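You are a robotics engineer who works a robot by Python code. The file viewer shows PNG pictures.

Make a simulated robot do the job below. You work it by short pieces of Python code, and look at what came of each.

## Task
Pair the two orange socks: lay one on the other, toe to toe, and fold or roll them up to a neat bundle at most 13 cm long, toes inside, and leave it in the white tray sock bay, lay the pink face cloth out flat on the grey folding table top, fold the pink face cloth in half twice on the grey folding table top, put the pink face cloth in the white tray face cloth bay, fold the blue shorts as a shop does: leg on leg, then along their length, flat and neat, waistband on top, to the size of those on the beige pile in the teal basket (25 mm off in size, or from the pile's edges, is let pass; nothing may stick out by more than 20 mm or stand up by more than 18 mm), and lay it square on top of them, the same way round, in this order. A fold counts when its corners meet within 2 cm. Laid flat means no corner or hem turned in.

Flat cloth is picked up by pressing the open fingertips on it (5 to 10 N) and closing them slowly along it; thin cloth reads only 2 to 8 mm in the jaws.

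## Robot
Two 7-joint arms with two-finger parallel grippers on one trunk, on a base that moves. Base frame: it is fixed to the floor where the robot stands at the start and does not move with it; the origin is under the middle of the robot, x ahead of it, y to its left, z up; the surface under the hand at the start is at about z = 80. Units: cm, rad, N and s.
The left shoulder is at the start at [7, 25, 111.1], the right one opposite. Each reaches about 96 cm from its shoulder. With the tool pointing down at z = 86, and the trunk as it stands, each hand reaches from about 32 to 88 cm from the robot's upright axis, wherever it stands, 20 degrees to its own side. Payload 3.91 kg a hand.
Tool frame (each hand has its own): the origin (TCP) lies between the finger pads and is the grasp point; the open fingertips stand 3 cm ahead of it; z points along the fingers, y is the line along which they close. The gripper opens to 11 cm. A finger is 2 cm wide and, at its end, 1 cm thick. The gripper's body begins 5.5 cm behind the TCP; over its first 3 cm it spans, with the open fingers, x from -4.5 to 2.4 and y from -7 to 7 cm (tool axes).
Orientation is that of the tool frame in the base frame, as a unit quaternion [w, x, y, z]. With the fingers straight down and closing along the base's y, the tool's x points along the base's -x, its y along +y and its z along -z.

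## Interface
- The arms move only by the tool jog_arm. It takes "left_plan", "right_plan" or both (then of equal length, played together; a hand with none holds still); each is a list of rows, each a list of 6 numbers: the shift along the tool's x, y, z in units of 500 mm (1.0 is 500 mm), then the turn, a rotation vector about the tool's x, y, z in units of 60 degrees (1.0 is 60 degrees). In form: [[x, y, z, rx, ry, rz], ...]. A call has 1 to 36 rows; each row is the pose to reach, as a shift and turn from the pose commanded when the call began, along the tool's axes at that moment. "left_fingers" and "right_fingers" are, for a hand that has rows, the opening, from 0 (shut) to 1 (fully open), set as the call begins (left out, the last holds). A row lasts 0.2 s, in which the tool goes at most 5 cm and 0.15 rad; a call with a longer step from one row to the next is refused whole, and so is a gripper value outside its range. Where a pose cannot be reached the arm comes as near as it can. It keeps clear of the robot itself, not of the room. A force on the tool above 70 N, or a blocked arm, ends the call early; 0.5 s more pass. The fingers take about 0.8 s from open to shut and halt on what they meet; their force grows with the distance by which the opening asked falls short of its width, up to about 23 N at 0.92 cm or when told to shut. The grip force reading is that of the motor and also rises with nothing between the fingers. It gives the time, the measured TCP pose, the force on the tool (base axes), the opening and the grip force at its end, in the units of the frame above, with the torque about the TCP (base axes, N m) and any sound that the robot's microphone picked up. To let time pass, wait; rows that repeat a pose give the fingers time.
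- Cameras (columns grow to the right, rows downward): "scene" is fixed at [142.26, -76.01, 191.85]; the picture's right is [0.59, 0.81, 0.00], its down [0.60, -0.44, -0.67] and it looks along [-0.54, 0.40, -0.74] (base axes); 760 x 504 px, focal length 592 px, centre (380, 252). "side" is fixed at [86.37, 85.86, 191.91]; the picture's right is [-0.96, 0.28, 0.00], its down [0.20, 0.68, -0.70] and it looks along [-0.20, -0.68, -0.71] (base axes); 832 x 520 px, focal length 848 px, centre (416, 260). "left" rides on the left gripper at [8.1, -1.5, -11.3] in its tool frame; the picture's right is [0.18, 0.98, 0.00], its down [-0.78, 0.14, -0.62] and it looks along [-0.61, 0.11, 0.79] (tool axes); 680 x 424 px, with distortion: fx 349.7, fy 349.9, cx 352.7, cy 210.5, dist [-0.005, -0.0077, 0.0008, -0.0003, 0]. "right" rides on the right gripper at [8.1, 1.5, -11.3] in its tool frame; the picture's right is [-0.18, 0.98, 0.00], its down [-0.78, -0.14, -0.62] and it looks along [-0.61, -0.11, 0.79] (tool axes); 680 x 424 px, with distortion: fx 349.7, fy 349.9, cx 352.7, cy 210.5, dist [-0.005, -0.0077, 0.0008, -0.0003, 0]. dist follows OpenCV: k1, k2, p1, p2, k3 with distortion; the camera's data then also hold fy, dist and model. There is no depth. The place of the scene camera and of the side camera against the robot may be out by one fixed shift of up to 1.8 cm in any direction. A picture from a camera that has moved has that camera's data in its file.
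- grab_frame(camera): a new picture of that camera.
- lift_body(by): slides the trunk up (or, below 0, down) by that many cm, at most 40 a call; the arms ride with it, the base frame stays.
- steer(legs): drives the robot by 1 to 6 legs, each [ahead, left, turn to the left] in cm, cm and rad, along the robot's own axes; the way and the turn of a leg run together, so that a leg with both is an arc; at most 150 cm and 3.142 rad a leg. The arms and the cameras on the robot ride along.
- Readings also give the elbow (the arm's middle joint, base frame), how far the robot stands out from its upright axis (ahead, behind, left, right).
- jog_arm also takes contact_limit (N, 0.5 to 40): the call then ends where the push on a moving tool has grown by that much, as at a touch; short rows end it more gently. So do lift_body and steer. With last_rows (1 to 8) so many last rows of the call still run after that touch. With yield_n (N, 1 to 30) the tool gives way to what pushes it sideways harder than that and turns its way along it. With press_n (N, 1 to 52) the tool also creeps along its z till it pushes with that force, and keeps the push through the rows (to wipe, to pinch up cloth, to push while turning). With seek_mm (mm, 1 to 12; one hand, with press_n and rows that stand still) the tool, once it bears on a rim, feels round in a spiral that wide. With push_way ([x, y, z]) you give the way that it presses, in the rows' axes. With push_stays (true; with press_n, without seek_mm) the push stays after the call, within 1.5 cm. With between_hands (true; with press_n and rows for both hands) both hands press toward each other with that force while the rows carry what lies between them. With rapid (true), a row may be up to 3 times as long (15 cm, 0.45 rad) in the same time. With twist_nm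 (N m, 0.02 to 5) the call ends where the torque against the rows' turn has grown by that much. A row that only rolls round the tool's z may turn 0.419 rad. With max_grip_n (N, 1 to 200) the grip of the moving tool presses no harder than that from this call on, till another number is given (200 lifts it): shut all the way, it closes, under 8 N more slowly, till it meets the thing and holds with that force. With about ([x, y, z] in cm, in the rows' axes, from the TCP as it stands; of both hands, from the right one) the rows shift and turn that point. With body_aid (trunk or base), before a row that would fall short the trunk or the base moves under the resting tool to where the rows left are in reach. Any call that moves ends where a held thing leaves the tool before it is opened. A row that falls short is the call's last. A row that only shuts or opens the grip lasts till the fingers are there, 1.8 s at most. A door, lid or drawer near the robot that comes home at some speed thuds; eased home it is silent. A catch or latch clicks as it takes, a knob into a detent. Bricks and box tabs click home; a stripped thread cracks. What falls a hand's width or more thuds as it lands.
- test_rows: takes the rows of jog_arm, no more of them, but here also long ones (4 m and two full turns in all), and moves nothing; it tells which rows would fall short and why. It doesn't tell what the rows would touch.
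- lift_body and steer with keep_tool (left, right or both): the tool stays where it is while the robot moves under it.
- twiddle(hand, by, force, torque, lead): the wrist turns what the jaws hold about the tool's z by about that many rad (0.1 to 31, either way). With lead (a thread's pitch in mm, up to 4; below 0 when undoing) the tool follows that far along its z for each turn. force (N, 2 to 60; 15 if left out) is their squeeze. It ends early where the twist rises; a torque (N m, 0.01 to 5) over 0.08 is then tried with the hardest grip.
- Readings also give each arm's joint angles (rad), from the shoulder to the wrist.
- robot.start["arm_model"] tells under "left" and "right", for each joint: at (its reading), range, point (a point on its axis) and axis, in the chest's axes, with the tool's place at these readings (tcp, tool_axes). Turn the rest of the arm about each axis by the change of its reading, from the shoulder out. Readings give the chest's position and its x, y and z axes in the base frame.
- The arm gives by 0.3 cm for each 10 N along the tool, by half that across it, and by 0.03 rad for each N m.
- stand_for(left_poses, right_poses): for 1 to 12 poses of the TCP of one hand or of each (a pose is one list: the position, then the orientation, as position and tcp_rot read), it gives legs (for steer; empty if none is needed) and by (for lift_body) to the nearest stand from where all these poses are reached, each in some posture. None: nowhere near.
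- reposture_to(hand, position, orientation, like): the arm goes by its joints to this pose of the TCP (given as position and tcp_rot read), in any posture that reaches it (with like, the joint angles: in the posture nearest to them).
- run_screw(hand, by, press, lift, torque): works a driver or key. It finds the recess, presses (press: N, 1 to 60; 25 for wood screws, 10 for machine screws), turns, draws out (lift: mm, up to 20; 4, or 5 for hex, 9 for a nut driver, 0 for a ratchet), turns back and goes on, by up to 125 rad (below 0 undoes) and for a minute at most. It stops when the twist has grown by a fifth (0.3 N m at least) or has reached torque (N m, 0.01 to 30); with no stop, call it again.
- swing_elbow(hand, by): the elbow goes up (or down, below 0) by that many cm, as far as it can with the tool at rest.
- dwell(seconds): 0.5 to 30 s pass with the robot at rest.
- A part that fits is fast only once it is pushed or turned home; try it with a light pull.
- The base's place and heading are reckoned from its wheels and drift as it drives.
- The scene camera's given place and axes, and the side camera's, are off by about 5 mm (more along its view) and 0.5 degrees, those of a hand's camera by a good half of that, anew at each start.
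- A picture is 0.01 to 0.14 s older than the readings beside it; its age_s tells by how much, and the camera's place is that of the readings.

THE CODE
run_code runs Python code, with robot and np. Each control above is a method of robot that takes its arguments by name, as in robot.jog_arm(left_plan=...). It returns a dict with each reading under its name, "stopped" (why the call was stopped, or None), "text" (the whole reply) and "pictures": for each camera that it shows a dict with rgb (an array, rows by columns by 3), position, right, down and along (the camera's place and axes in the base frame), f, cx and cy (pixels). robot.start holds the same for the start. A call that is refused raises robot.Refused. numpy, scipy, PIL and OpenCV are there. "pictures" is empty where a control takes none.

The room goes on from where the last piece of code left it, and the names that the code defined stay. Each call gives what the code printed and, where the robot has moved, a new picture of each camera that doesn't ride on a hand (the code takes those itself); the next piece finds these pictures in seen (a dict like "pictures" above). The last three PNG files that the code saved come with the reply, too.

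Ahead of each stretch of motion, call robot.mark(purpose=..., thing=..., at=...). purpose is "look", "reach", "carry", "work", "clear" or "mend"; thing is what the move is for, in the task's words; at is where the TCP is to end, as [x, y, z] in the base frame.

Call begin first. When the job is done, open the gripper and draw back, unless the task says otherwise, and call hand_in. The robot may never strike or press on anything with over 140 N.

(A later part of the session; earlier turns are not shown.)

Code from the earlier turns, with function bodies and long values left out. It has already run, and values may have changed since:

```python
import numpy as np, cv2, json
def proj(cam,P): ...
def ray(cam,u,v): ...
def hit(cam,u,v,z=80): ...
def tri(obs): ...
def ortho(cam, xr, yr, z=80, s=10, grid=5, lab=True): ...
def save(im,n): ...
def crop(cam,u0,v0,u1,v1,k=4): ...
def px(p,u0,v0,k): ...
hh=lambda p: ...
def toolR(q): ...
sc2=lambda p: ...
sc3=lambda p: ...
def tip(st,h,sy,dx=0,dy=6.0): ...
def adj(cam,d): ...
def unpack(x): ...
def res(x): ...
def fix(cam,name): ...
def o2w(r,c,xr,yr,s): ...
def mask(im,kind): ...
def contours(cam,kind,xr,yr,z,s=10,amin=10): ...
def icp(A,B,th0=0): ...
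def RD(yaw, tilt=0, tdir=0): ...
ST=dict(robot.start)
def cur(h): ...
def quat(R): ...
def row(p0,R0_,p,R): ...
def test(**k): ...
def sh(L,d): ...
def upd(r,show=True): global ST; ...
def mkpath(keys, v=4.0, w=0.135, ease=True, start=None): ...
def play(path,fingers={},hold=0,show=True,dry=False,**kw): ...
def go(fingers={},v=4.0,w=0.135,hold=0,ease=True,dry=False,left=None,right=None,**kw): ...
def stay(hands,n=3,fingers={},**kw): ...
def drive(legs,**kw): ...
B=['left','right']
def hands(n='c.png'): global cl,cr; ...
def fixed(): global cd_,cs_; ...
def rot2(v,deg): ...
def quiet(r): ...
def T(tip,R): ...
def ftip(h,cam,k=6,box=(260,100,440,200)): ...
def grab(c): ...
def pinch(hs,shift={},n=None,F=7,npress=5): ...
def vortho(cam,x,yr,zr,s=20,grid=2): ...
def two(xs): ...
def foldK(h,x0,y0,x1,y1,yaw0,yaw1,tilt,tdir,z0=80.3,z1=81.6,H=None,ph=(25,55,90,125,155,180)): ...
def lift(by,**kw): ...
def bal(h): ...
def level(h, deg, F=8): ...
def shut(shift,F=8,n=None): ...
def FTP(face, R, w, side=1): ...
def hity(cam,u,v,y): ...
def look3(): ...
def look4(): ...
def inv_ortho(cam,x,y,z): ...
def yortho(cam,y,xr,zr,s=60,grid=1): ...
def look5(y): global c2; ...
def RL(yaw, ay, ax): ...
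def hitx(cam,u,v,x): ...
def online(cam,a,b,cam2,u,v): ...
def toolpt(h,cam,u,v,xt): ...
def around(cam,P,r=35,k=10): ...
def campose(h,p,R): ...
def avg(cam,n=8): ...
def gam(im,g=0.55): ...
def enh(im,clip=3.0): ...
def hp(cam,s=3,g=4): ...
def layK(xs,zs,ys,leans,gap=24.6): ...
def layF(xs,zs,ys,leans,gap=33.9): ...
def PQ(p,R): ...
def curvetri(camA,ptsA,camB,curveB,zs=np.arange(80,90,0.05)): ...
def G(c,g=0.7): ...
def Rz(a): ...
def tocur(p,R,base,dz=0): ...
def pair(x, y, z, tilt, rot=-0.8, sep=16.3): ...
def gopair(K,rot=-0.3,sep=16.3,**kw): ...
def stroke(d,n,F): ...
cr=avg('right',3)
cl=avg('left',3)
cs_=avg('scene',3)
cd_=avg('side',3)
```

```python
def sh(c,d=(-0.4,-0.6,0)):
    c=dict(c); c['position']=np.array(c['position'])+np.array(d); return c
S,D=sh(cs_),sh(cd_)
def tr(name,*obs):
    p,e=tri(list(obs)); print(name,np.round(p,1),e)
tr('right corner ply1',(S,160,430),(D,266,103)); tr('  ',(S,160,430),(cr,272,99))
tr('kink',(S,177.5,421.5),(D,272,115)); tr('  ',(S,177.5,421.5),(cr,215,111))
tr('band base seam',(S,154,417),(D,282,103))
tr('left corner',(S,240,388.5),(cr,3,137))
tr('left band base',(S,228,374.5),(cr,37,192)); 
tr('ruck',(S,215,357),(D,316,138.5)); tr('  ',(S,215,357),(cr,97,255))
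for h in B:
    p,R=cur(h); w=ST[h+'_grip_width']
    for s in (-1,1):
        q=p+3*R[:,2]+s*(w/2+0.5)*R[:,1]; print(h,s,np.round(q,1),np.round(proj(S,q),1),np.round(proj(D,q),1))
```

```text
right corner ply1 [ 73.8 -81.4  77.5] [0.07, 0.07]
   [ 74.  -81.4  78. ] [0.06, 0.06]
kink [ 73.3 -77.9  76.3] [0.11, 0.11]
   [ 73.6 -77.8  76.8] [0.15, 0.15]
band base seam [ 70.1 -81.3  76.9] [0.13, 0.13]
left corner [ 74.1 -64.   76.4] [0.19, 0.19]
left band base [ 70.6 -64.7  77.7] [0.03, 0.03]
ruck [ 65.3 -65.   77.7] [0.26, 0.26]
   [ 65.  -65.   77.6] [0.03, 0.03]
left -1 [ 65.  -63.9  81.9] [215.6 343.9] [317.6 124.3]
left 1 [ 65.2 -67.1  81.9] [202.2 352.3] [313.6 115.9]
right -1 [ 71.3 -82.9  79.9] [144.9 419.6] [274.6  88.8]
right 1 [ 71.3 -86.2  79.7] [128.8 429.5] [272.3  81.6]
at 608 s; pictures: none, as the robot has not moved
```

```python
robot.mark(purpose='work',thing='blue shorts: smooth the waistband corner and press the cross fold flat',at=[70.6,-78.6,77.6])
RRy=RD(-180)
r=go(left=[((57,-65.5,85.3),RD(-178)),((51,-65.5,85),RD(-180)),((49,-65.5,84),RD(-180))],
     right=[((69.5,-80,82.5),RRy),((68.4,-77.3,80.5),RRy),((68.4,-77.2,77.95),RRy)],fingers={'left':1.0},v=2.2)
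r=stay(['right'],3,press_n=5,push_stays=True)
cr=avg('right',3); a=crop(G(hp(cr,2,2)),120,30,540,240,3)
r=stroke({'right':(1.8,-1.2,0)},6,5)
hands(); cr=avg('right',3); cl=avg('left',3); cs_=avg('scene',3); cd_=avg('side',3)
save(np.vstack([a,crop(G(hp(cr,2,2)),120,30,540,240,3)]),'a.png')
save(ortho(G(hp(cl,2,2)),(40,60),(-82,-58),75.5,36),'b.png')
```

```text
t=610.8 stopped=None
 left p=[49.0, -65.59, 83.89] F=[0.1, -0.3, 0.3] w=1.02 g=0.0
 right p=[68.19, -77.2, 77.86] F=[-0.1, 0.4, 2.4] w=2.35 g=0.1
  note: ["left joints allow a turn about the tool's z of: [1.745, -4.538]", "right joints allow a turn about the tool's z of: [2.443, -3.491]"]
t=611.6 stopped=None
 left p=[49.03, -65.56, 83.93] F=[0.3, 0.0, 0.3] w=1.02 g=0.1
 right p=[68.19, -77.16, 77.79] F=[-0.8, -0.4, 5.1] w=2.35 g=0.1
  note: ["right joints allow a turn about the tool's z of: [2.443, -3.491]"]
t=613.3 stopped=None
 left p=[49.04, -65.55, 83.92] F=[0.3, -0.3, 0.3] w=1.02 g=0.1
 right p=[69.98, -78.19, 77.78] F=[-3.6, 1.3, 4.3] w=2.35 g=0.0
  note: ["right joints allow a turn about the tool's z of: [2.443, -3.491]"]
at 613 s; pictures: scene, side, c.png, a.png, b.png
```

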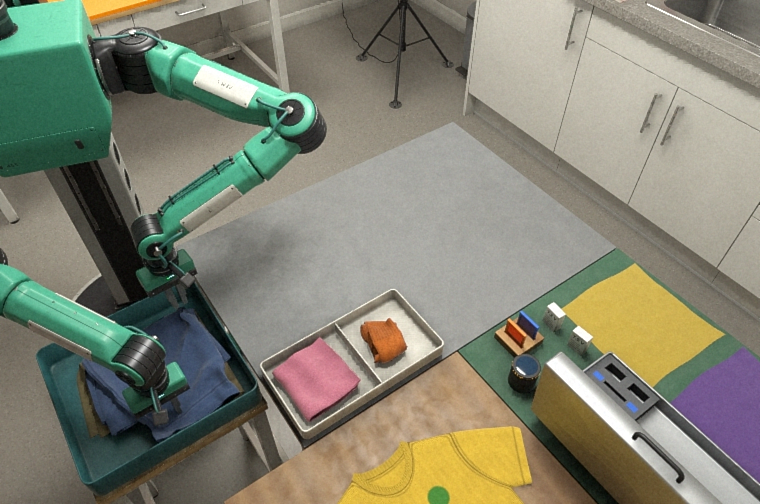

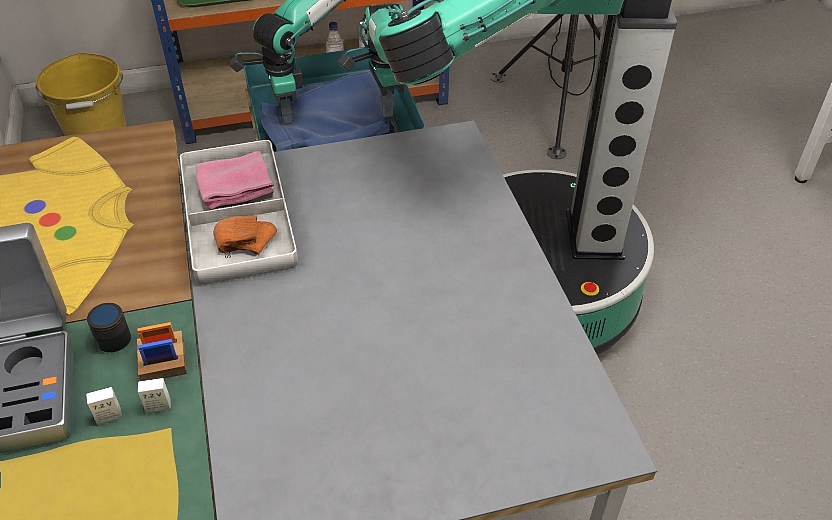

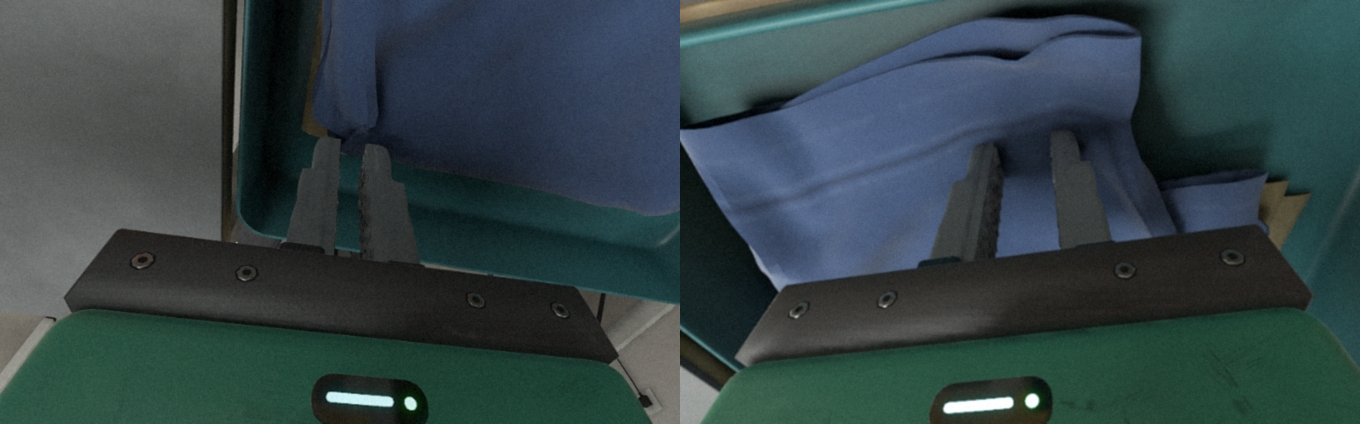

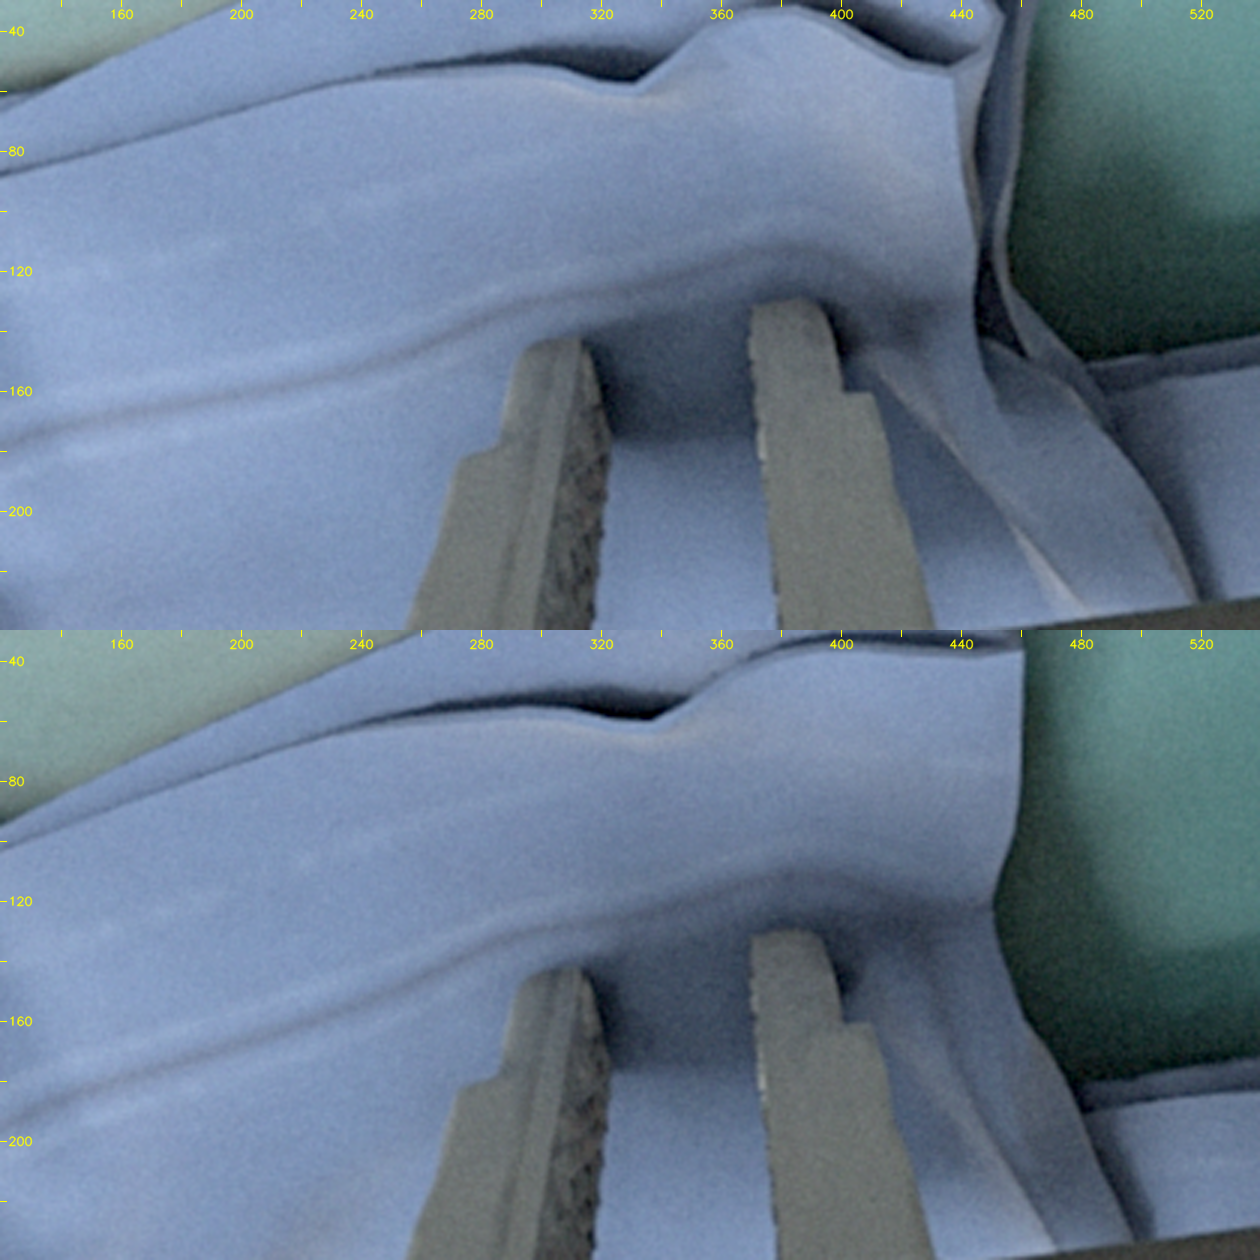

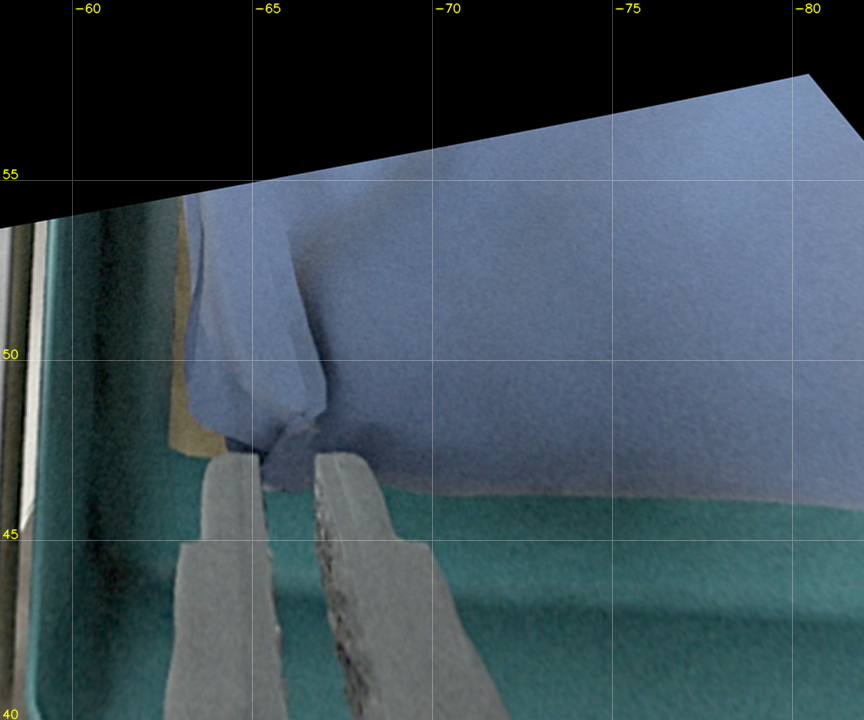

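```python
S,D=sh(cs_),sh(cd_)
save(ortho(G(hp(cr,2,2)),(60,80),(-92,-60),75.3,36),'a.png')
save(crop(G(hp(cs_,2,2.5),.8),50,284,280,474,5),'b.png')
save(crop(G(hp(cd_,2,2.5),.8),250,55,410,160,8),'c.png')
```

```text
at 613 s; pictures: a.png, b.png, c.png
```

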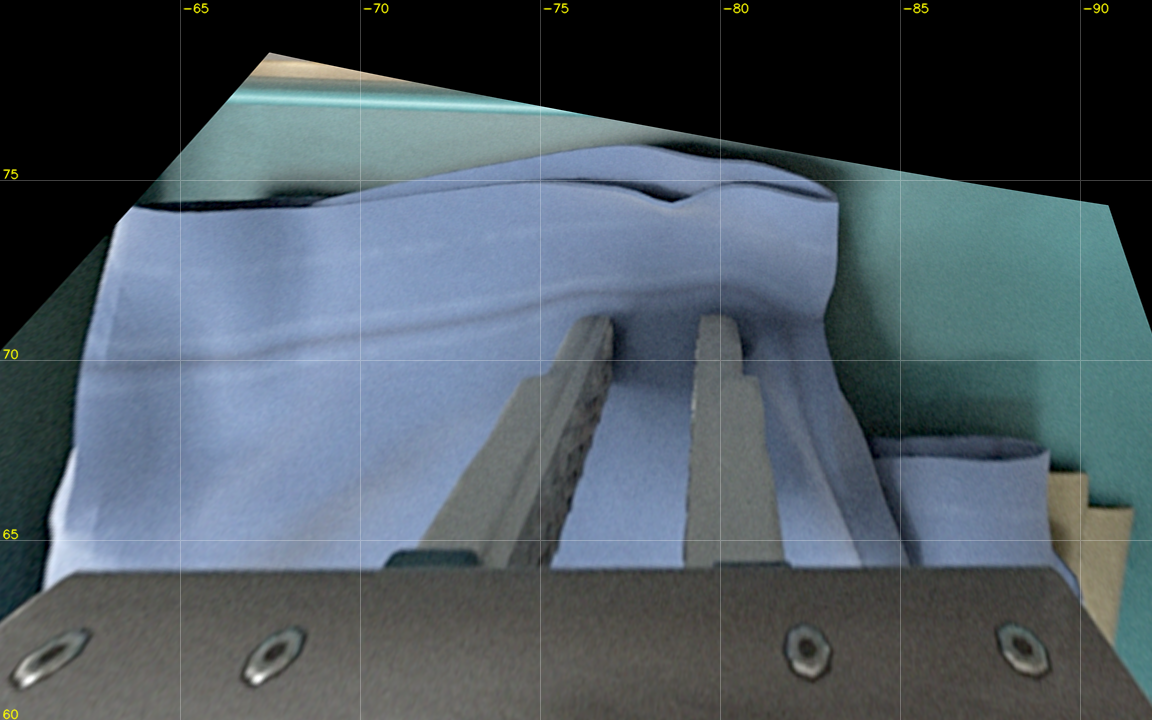

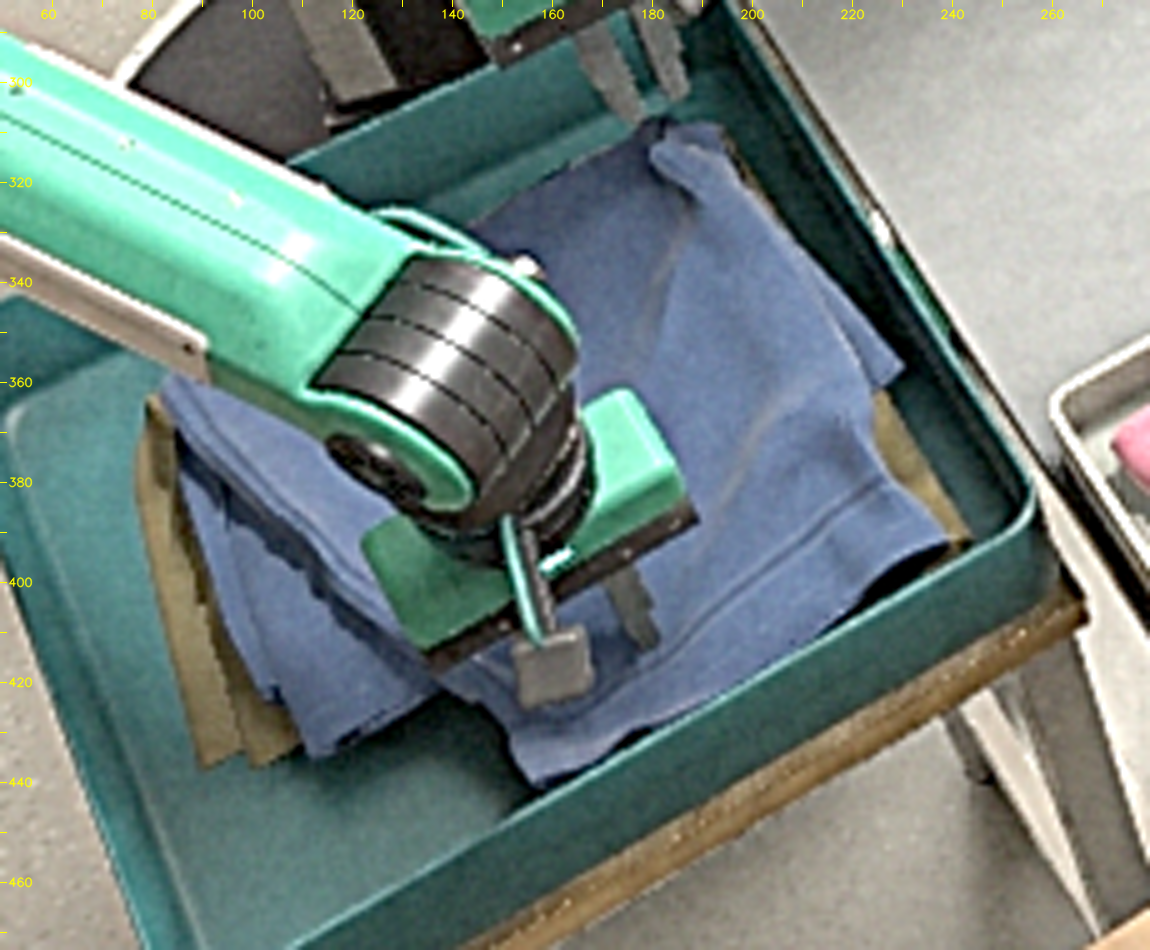

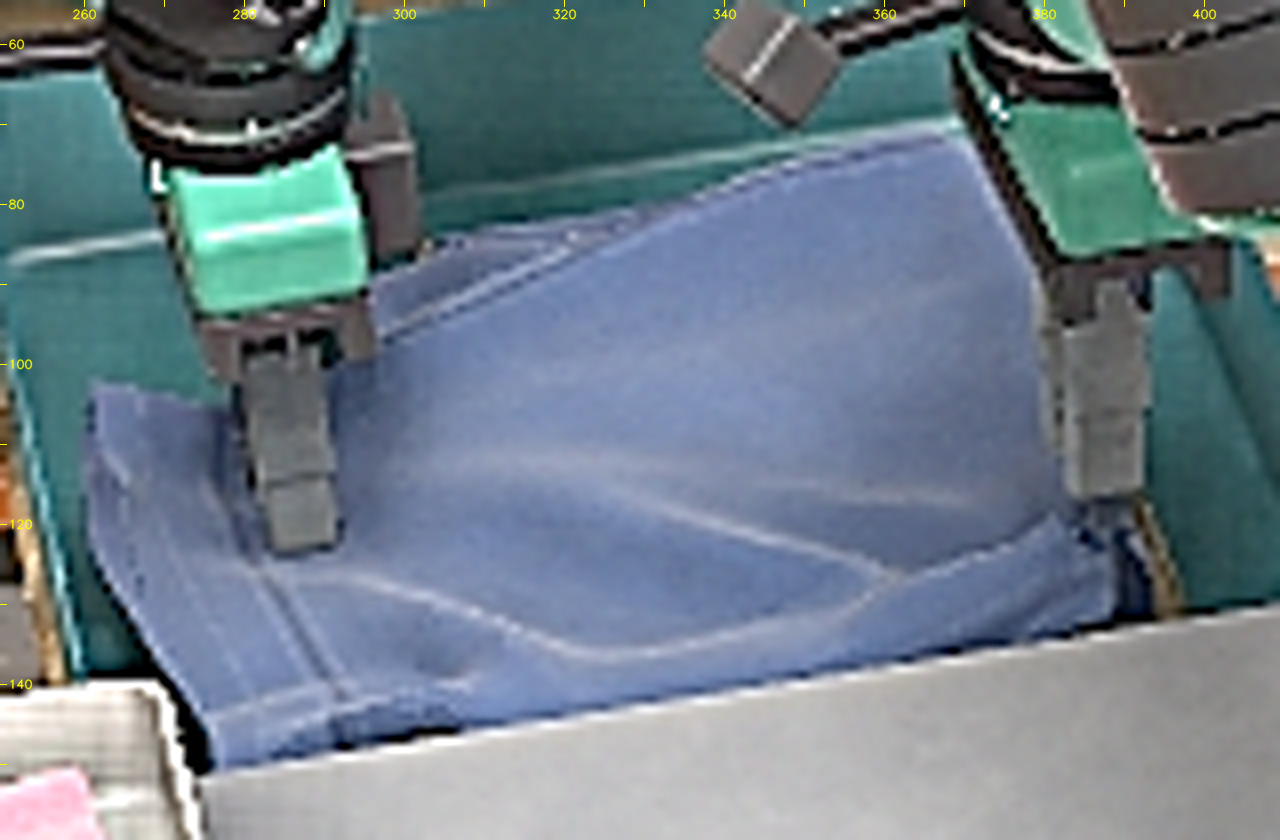

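```python
robot.mark(purpose='work',thing='blue shorts: press the bunched end of the cross fold flat',at=[49.4,-65.2,78.2])
r=go(left=[((49.4,-68.0,81.5),RD(-180)),((49.4,-67.6,80.2),RD(-180)),((49.4,-66.0,79.7),RD(-180)),((49.4,-65.2,78.9),RD(-180))],
     right=[((70.0,-78.3,79.5),RRy),((70.0,-79,81.5),RRy),((70,-80.5,83),RRy),((70,-82,84),RRy)],v=0.9)
r=stay(['left'],8,press_n=14)
hands(); cr=avg('right',3); cl=avg('left',3); cs_=avg('scene',3); cd_=avg('side',3)
save(ortho(G(hp(cr,2,2)),(60,80),(-92,-60),75.3,36),'a.png')
save(crop(G(hp(cd_,2,2.5),.8),250,55,410,160,8),'b.png')
```

```text
t=616.8 stopped=None
 left p=[49.41, -65.32, 78.89] F=[0.2, -1.6, 1.4] w=1.0 g=0.2
 right p=[70.09, -82.22, 83.86] F=[-0.2, 0.3, -0.5] w=2.35 g=0.0
  note: ["left joints allow a turn about the tool's z of: [1.745, -5.236]", "right joints allow a turn about the tool's z of: [2.443, -3.491]"]
t=618.6 stopped=None
 left p=[49.43, -65.28, 78.06] F=[-1.4, 0.4, 12.9] w=1.05 g=0.3
 right p=[70.04, -82.19, 83.89] F=[-0.3, 0.5, -0.4] w=2.35 g=0.1
  note: ["left joints allow a turn about the tool's z of: [1.745, -5.236]"]
at 619 s; pictures: scene, side, c.png, a.png, b.png
```

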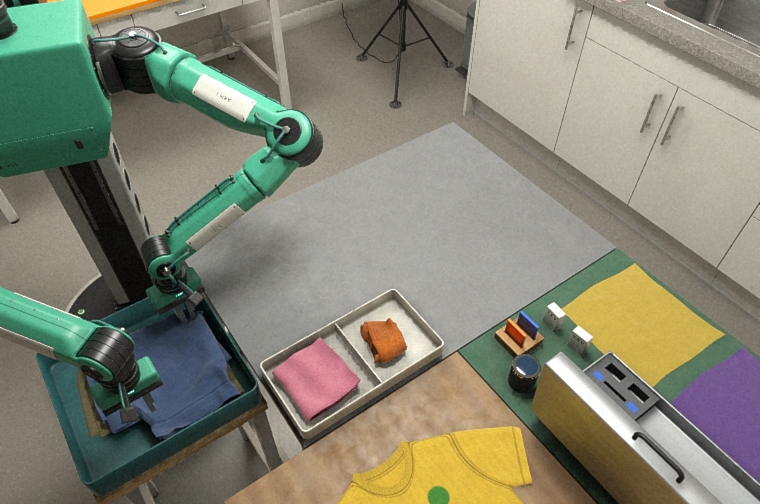

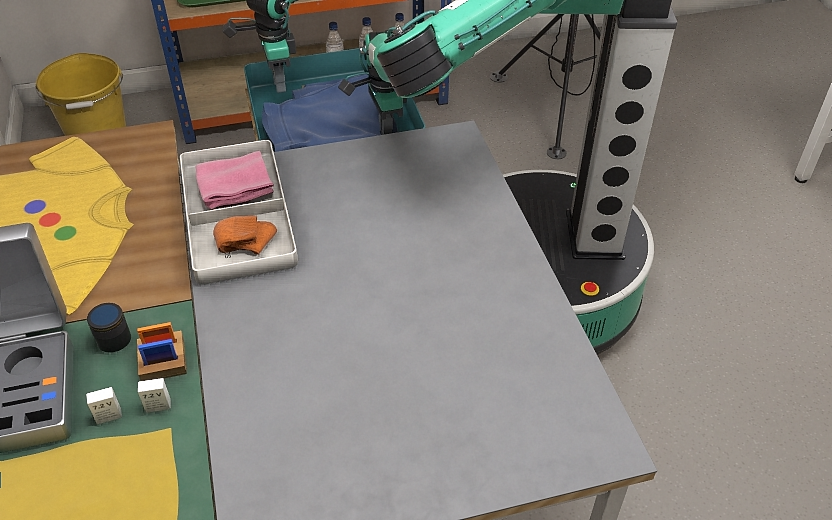

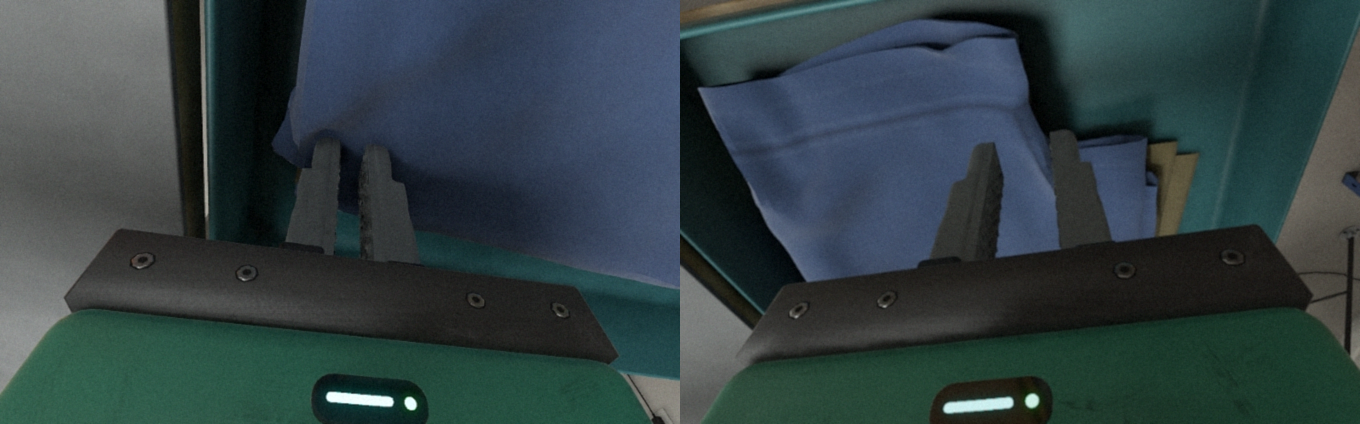

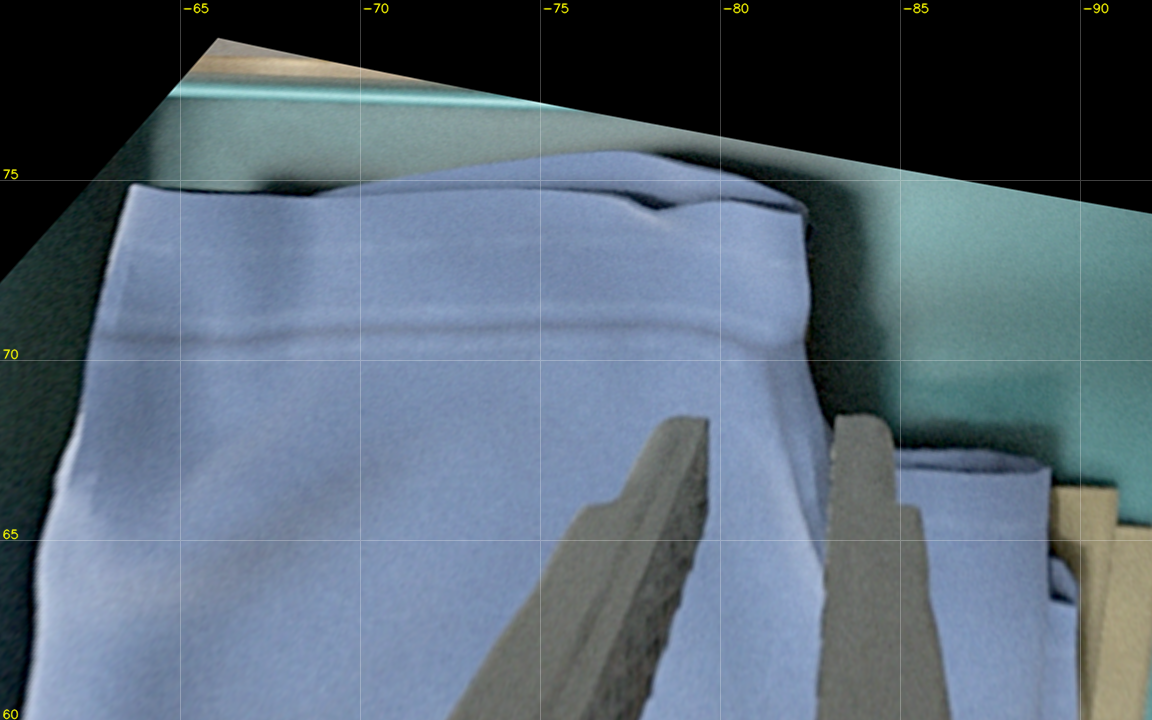

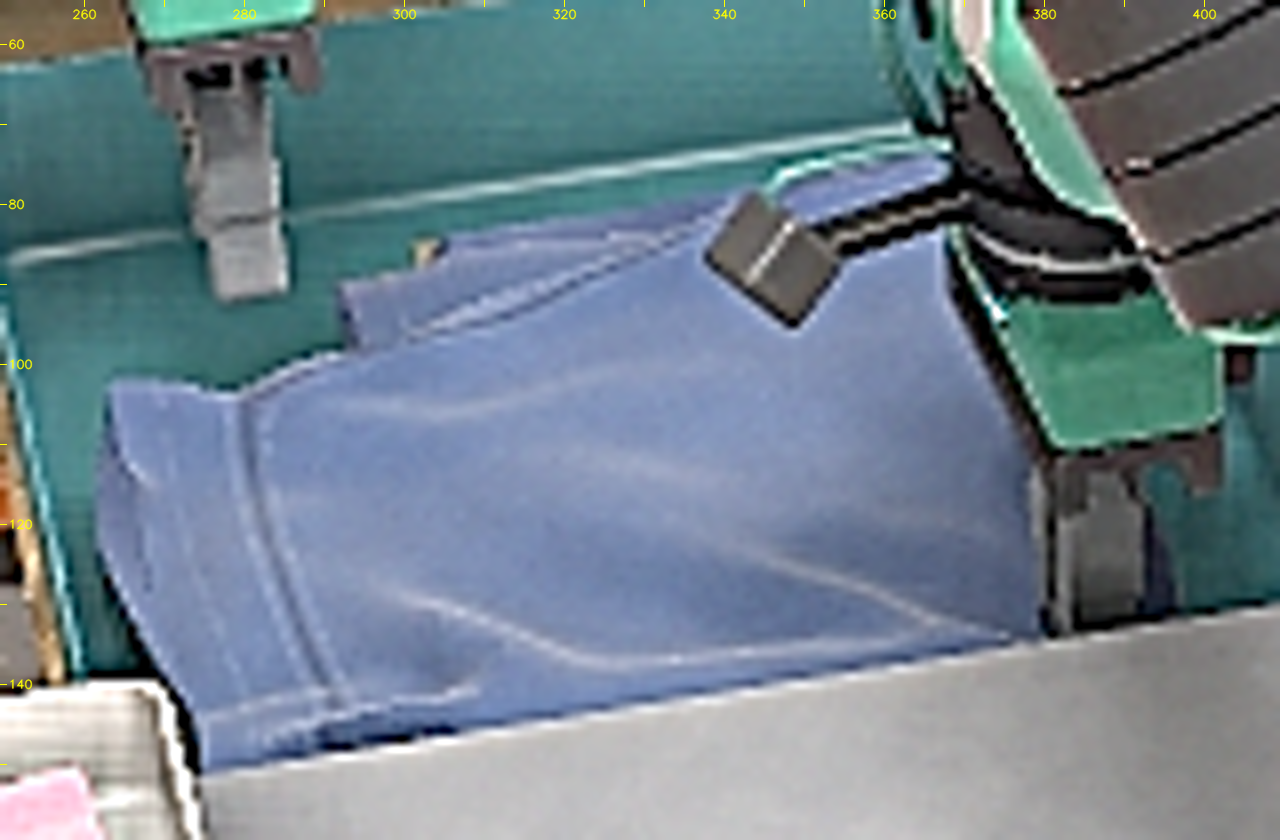

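```python
robot.mark(purpose='reach',thing='blue shorts: left end of the waistband',at=[69.5,-65.5,83])
r=go(left=[((49.6,-65.3,81),RD(-180)),((56,-64.5,85),RD(-180,4,-90)),T((69,-65,81.5),RD(-180,12,-90))],v=3)
hands(); cr=avg('right',3); cl=avg('left',3); cs_=avg('scene',4); cd_=avg('side',4); S,D=sh(cs_),sh(cd_)
save(crop(G(hp(cs_,2,2.5),.8),50,284,280,474,5),'a.png')
save(crop(G(hp(cd_,2,2.5),.8),250,55,410,160,8),'b.png')
```

```text
t=621.0 stopped=None
 left p=[69.04, -64.4, 84.35] F=[0.3, 0.0, -0.1] w=1.02 g=0.0
 right p=[70.1, -82.18, 83.86] F=[-0.4, 0.3, -0.3] w=2.35 g=0.1
  note: ["left joints allow a turn about the tool's z of: [0.873, -5.061]"]
at 621 s; pictures: scene, side, c.png, a.png, b.png
```

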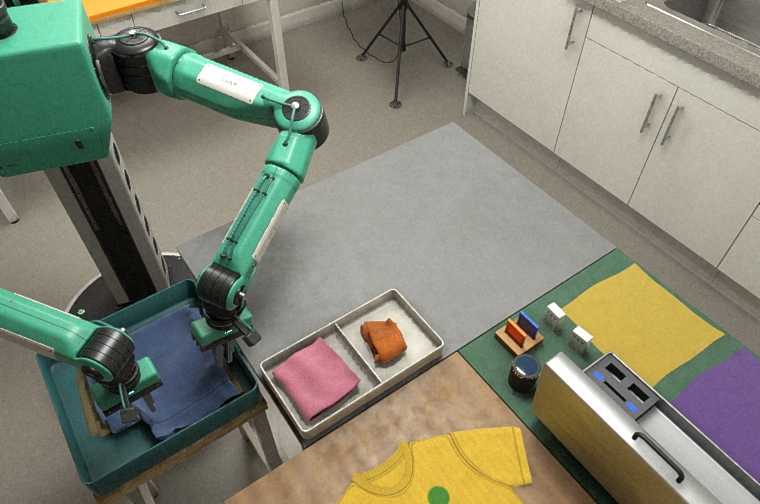

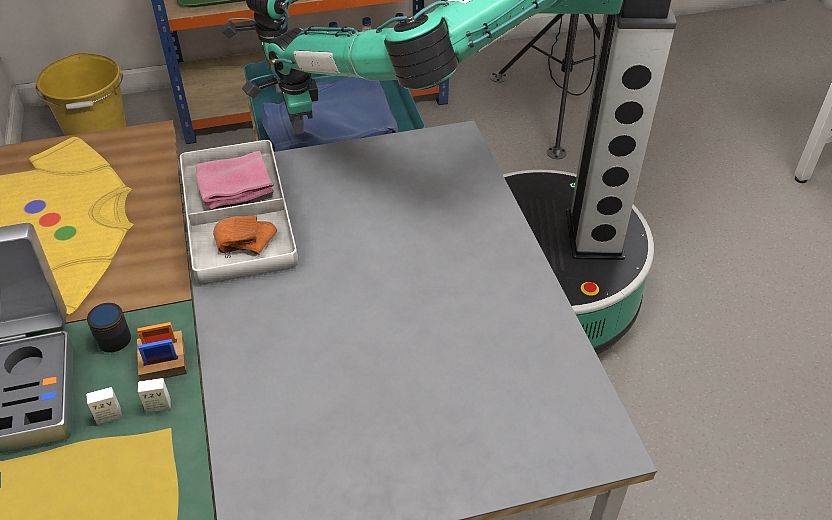

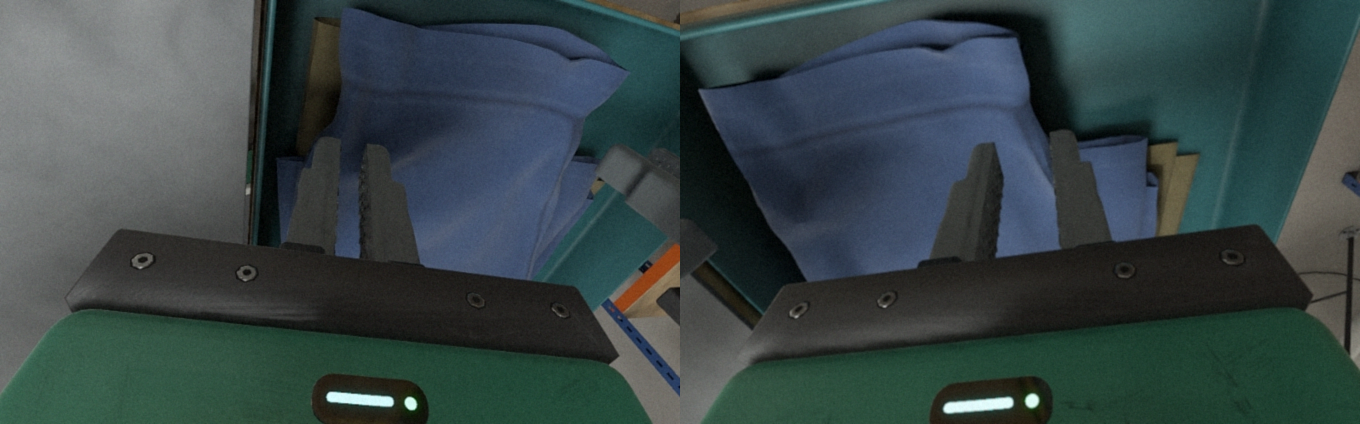

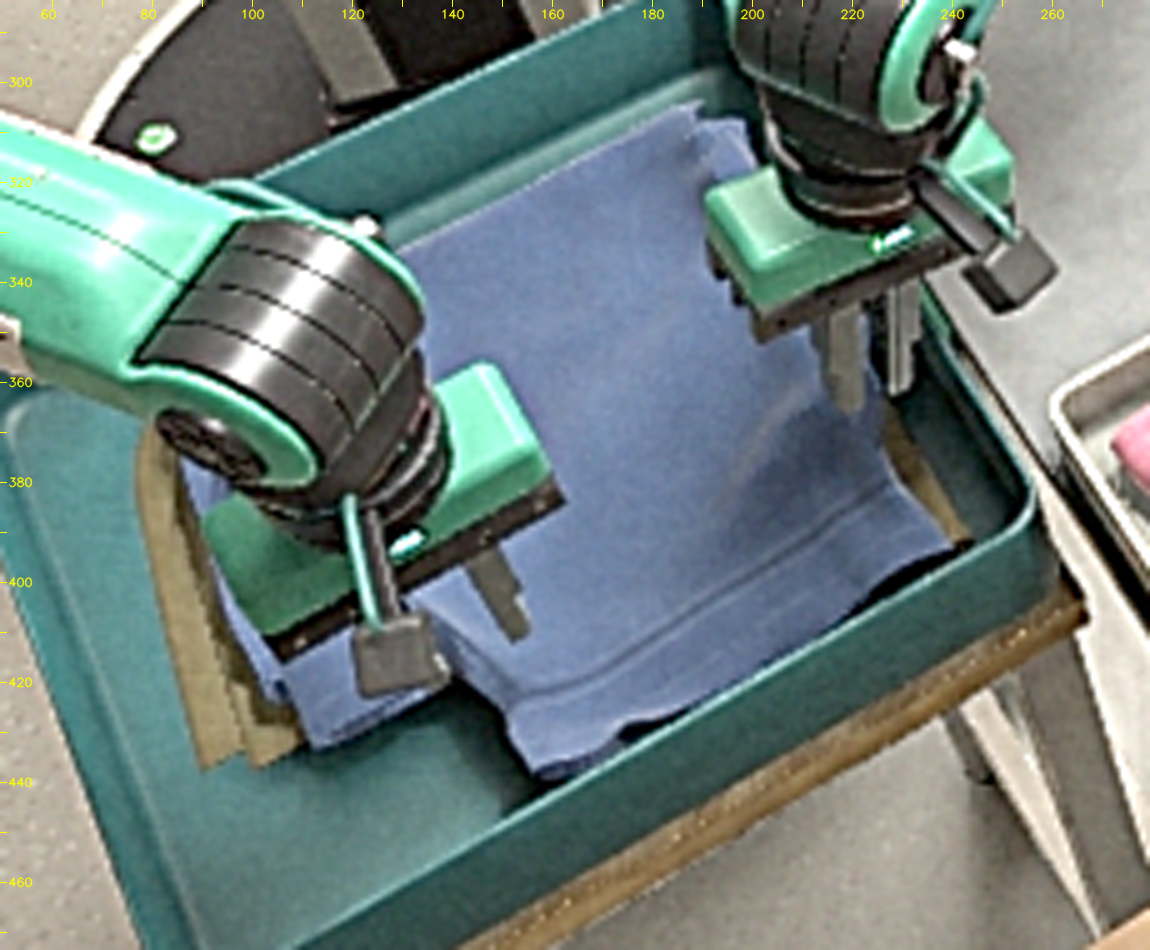

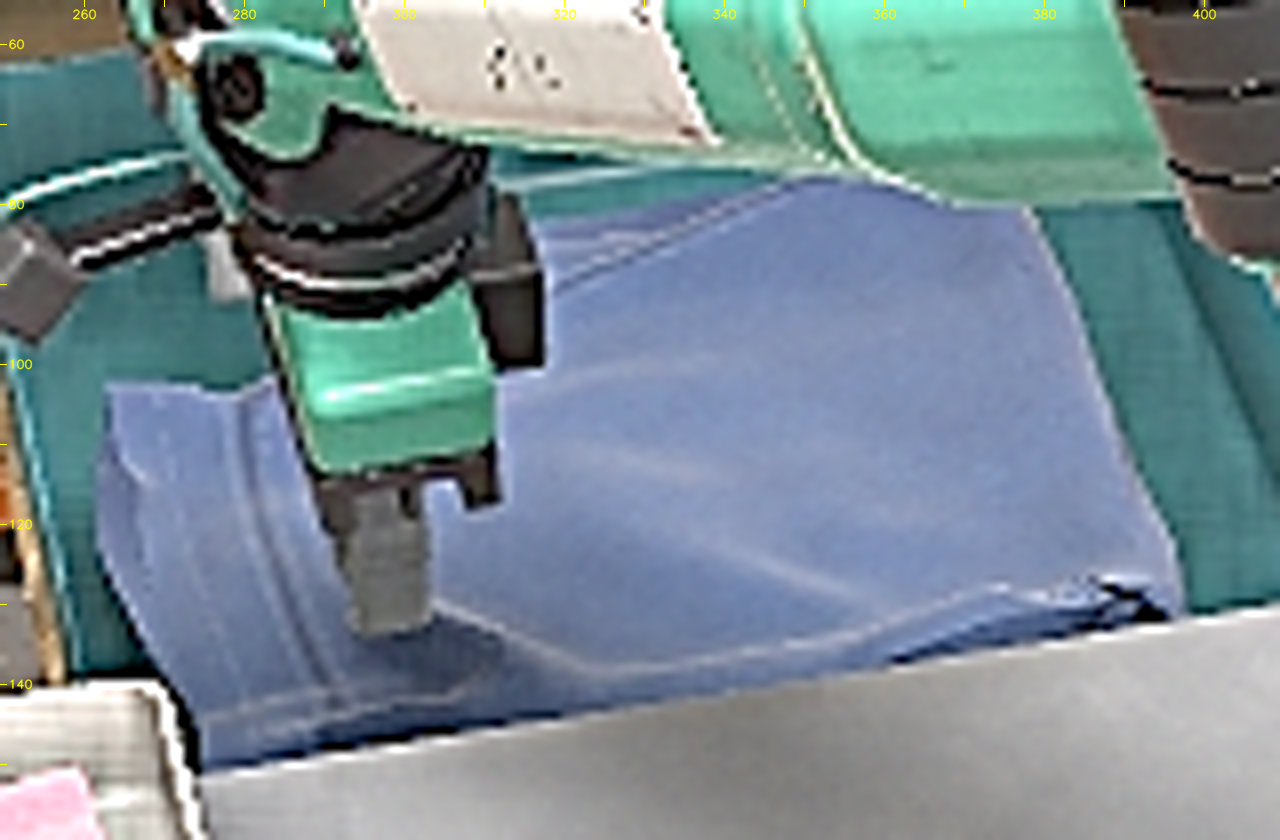

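```python
tr('right corner',(cl,629,70),(cr,337,37)); tr('  ',(S,157,438),(D,263,102.3))
tr('kink',(cl,575,62),(cr,260,50))
tr('left corner',(cl,345,9),(cr,19,89)); tr('  ',(S,241,392),(cr,19,89))
tr('band base right',(cl,584,117),(cr,348,110))
tr('band base left',(cl,343,95),(cr,52,152)); tr('  ',(S,228,380),(cl,343,95))
tr('pile waist-left',(cl,316,17),(S,243,391))
tr('crotch',(S,189,305),(D,392,126)); tr('crotch2',(S,190,313),(D,386,126.5)); tr('crotch3',(S,197,307.5),(D,388,130))
save(np.vstack([crop(G(hp(cl,2,2)),250,0,670,200,3),crop(G(hp(cr,2,2)),0,0,420,260,3)]),'a.png')
save(np.hstack([crop(G(hp(cs_,2,2.5),.8),165,290,215,340,12),crop(G(hp(cd_,2,2.5),.8),355,100,405,150,12)]),'b.png')
```

```text
right corner [ 74.2 -82.5  77.2] [0.26, 0.26]
   [ 74.5 -82.6  76.9] [0.09, 0.09]
kink [ 74.2 -78.6  76.9] [0.34, 0.34]
left corner [ 74.7 -64.7  76.3] [0.26, 0.26]
   [ 74.9 -64.2  75.8] [0.03, 0.03]
band base right [ 70.5 -82.3  76.4] [0.04, 0.04]
band base left [ 71.1 -65.   77.5] [0.44, 0.44]
   [ 70.3 -65.3  75.8] [0.29, 0.29]
pile waist-left [ 73.5 -63.6  73.7] [0.16, 0.16]
crotch [ 48.7 -63.7  78.2] [0.14, 0.14]
crotch2 [ 50.  -64.5  77.6] [0.42, 0.42]
crotch3 [ 50.  -62.6  78. ] [0.35, 0.35]
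at 621 s; pictures: a.png, b.png
```

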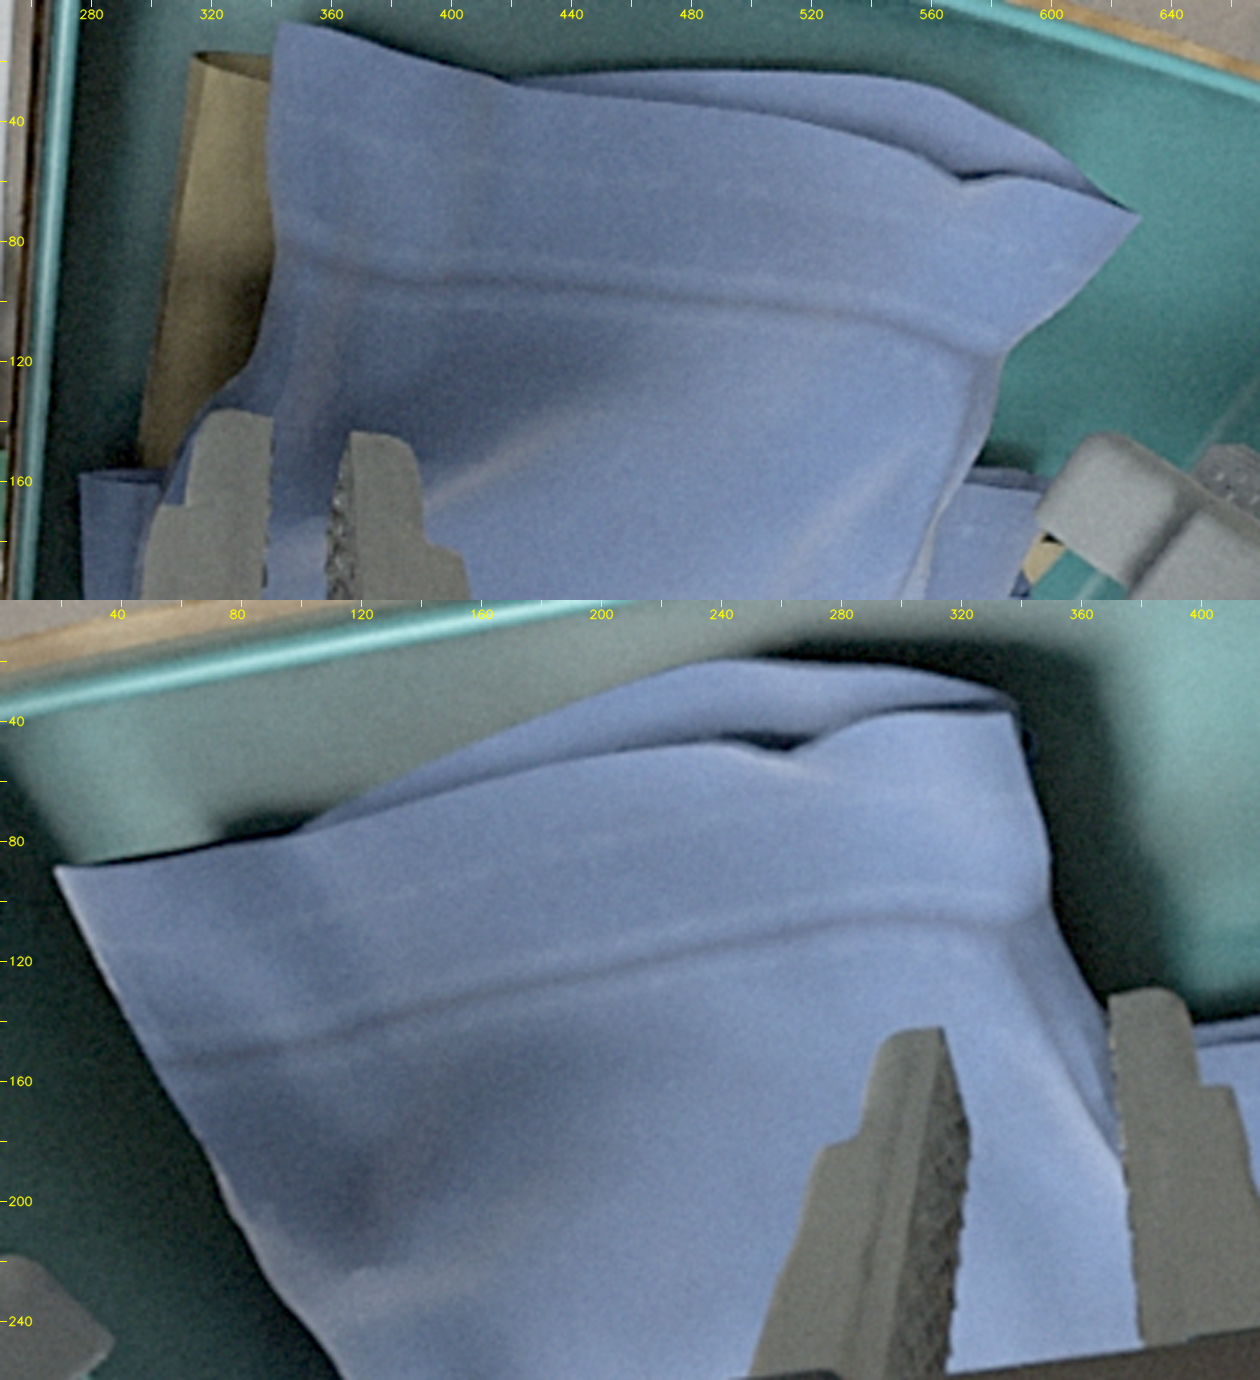

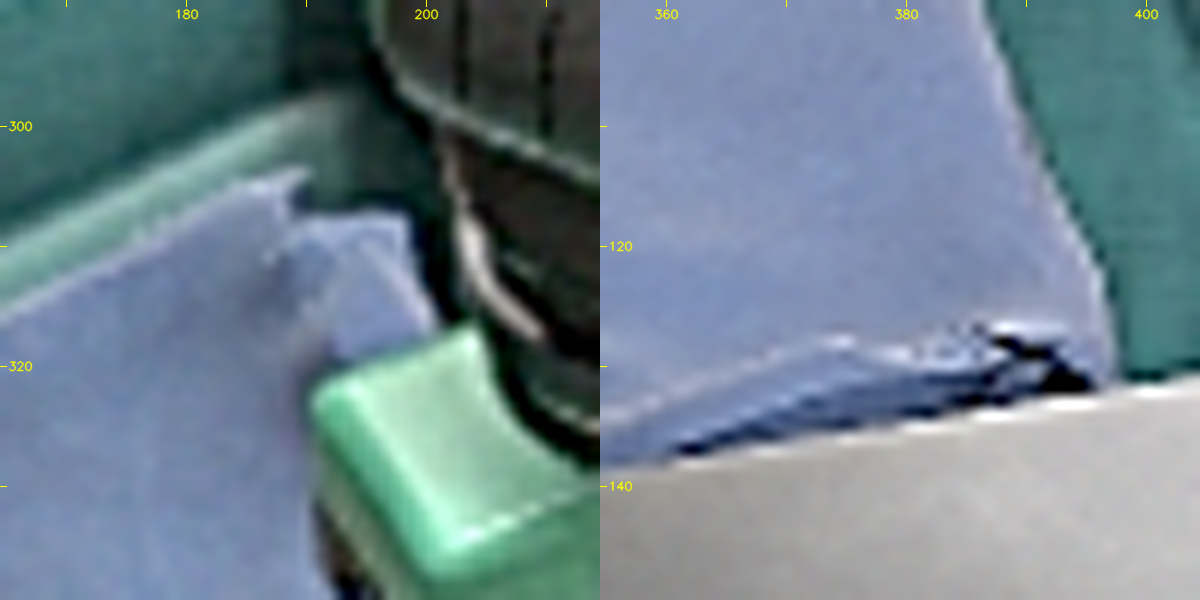

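```python
robot.mark(purpose='mend',thing='blue shorts: set the waist edge back on the pile edge',at=[71.0,-65.5,77.5])
RLw=RD(-182,10,-90); RRw=RD(-182,7,90)
kw=dict(left=[T((70.8,-65.6,78.5),RLw),T((71.0,-65.9,74.9),RLw)],right=[T((71.3,-82.3,78.5),RRw),T((71.5,-81.9,74.95),RRw)])
r=go(dry=True,**kw)
if 'every row' in r['text']:
    r=go(fingers={'left':4.1,'right':3.6},v=1.0,**kw)
    r=stay(B,3,press_n=4,push_stays=True)
    print(bal('left'),bal('right'))
    hands(); cr=avg('right',3); cl=avg('left',3)
    save(np.hstack([crop(G(hp(cl,2,2)),220,20,460,240,3),crop(G(hp(cr,2,2)),220,20,460,240,3)]),'a.png')
```

```text
4 rows: every row is in reach
t=623.1 stopped=None
 left p=[71.03, -65.32, 77.75] F=[0.2, 0.1, 0.0] w=4.12 g=0.1
 right p=[71.66, -82.43, 77.84] F=[-0.1, -0.6, 0.1] w=3.55 g=0.0
  note: ["left joints allow a turn about the tool's z of: [0.698, -5.061]", "right joints allow a turn about the tool's z of: [2.618, -3.316]"]
t=624.1 stopped=None
 left p=[71.02, -65.4, 77.39] F=[-0.3, 0.4, 0.7] w=4.12 g=0.1
 right p=[71.71, -82.42, 77.62] F=[-0.8, -0.3, 2.4] w=3.55 g=0.0
  note: ["left joints allow a turn about the tool's z of: [0.698, -5.061]", "right joints allow a turn about the tool's z of: [2.618, -3.316]"]
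(array([4.23, 3.8 ]), array([-0.03, -0.98,  0.18])) (array([ 4.27, -1.79]), array([-0.03, -0.99, -0.13]))
at 624 s; pictures: scene, side, c.png, a.png
```

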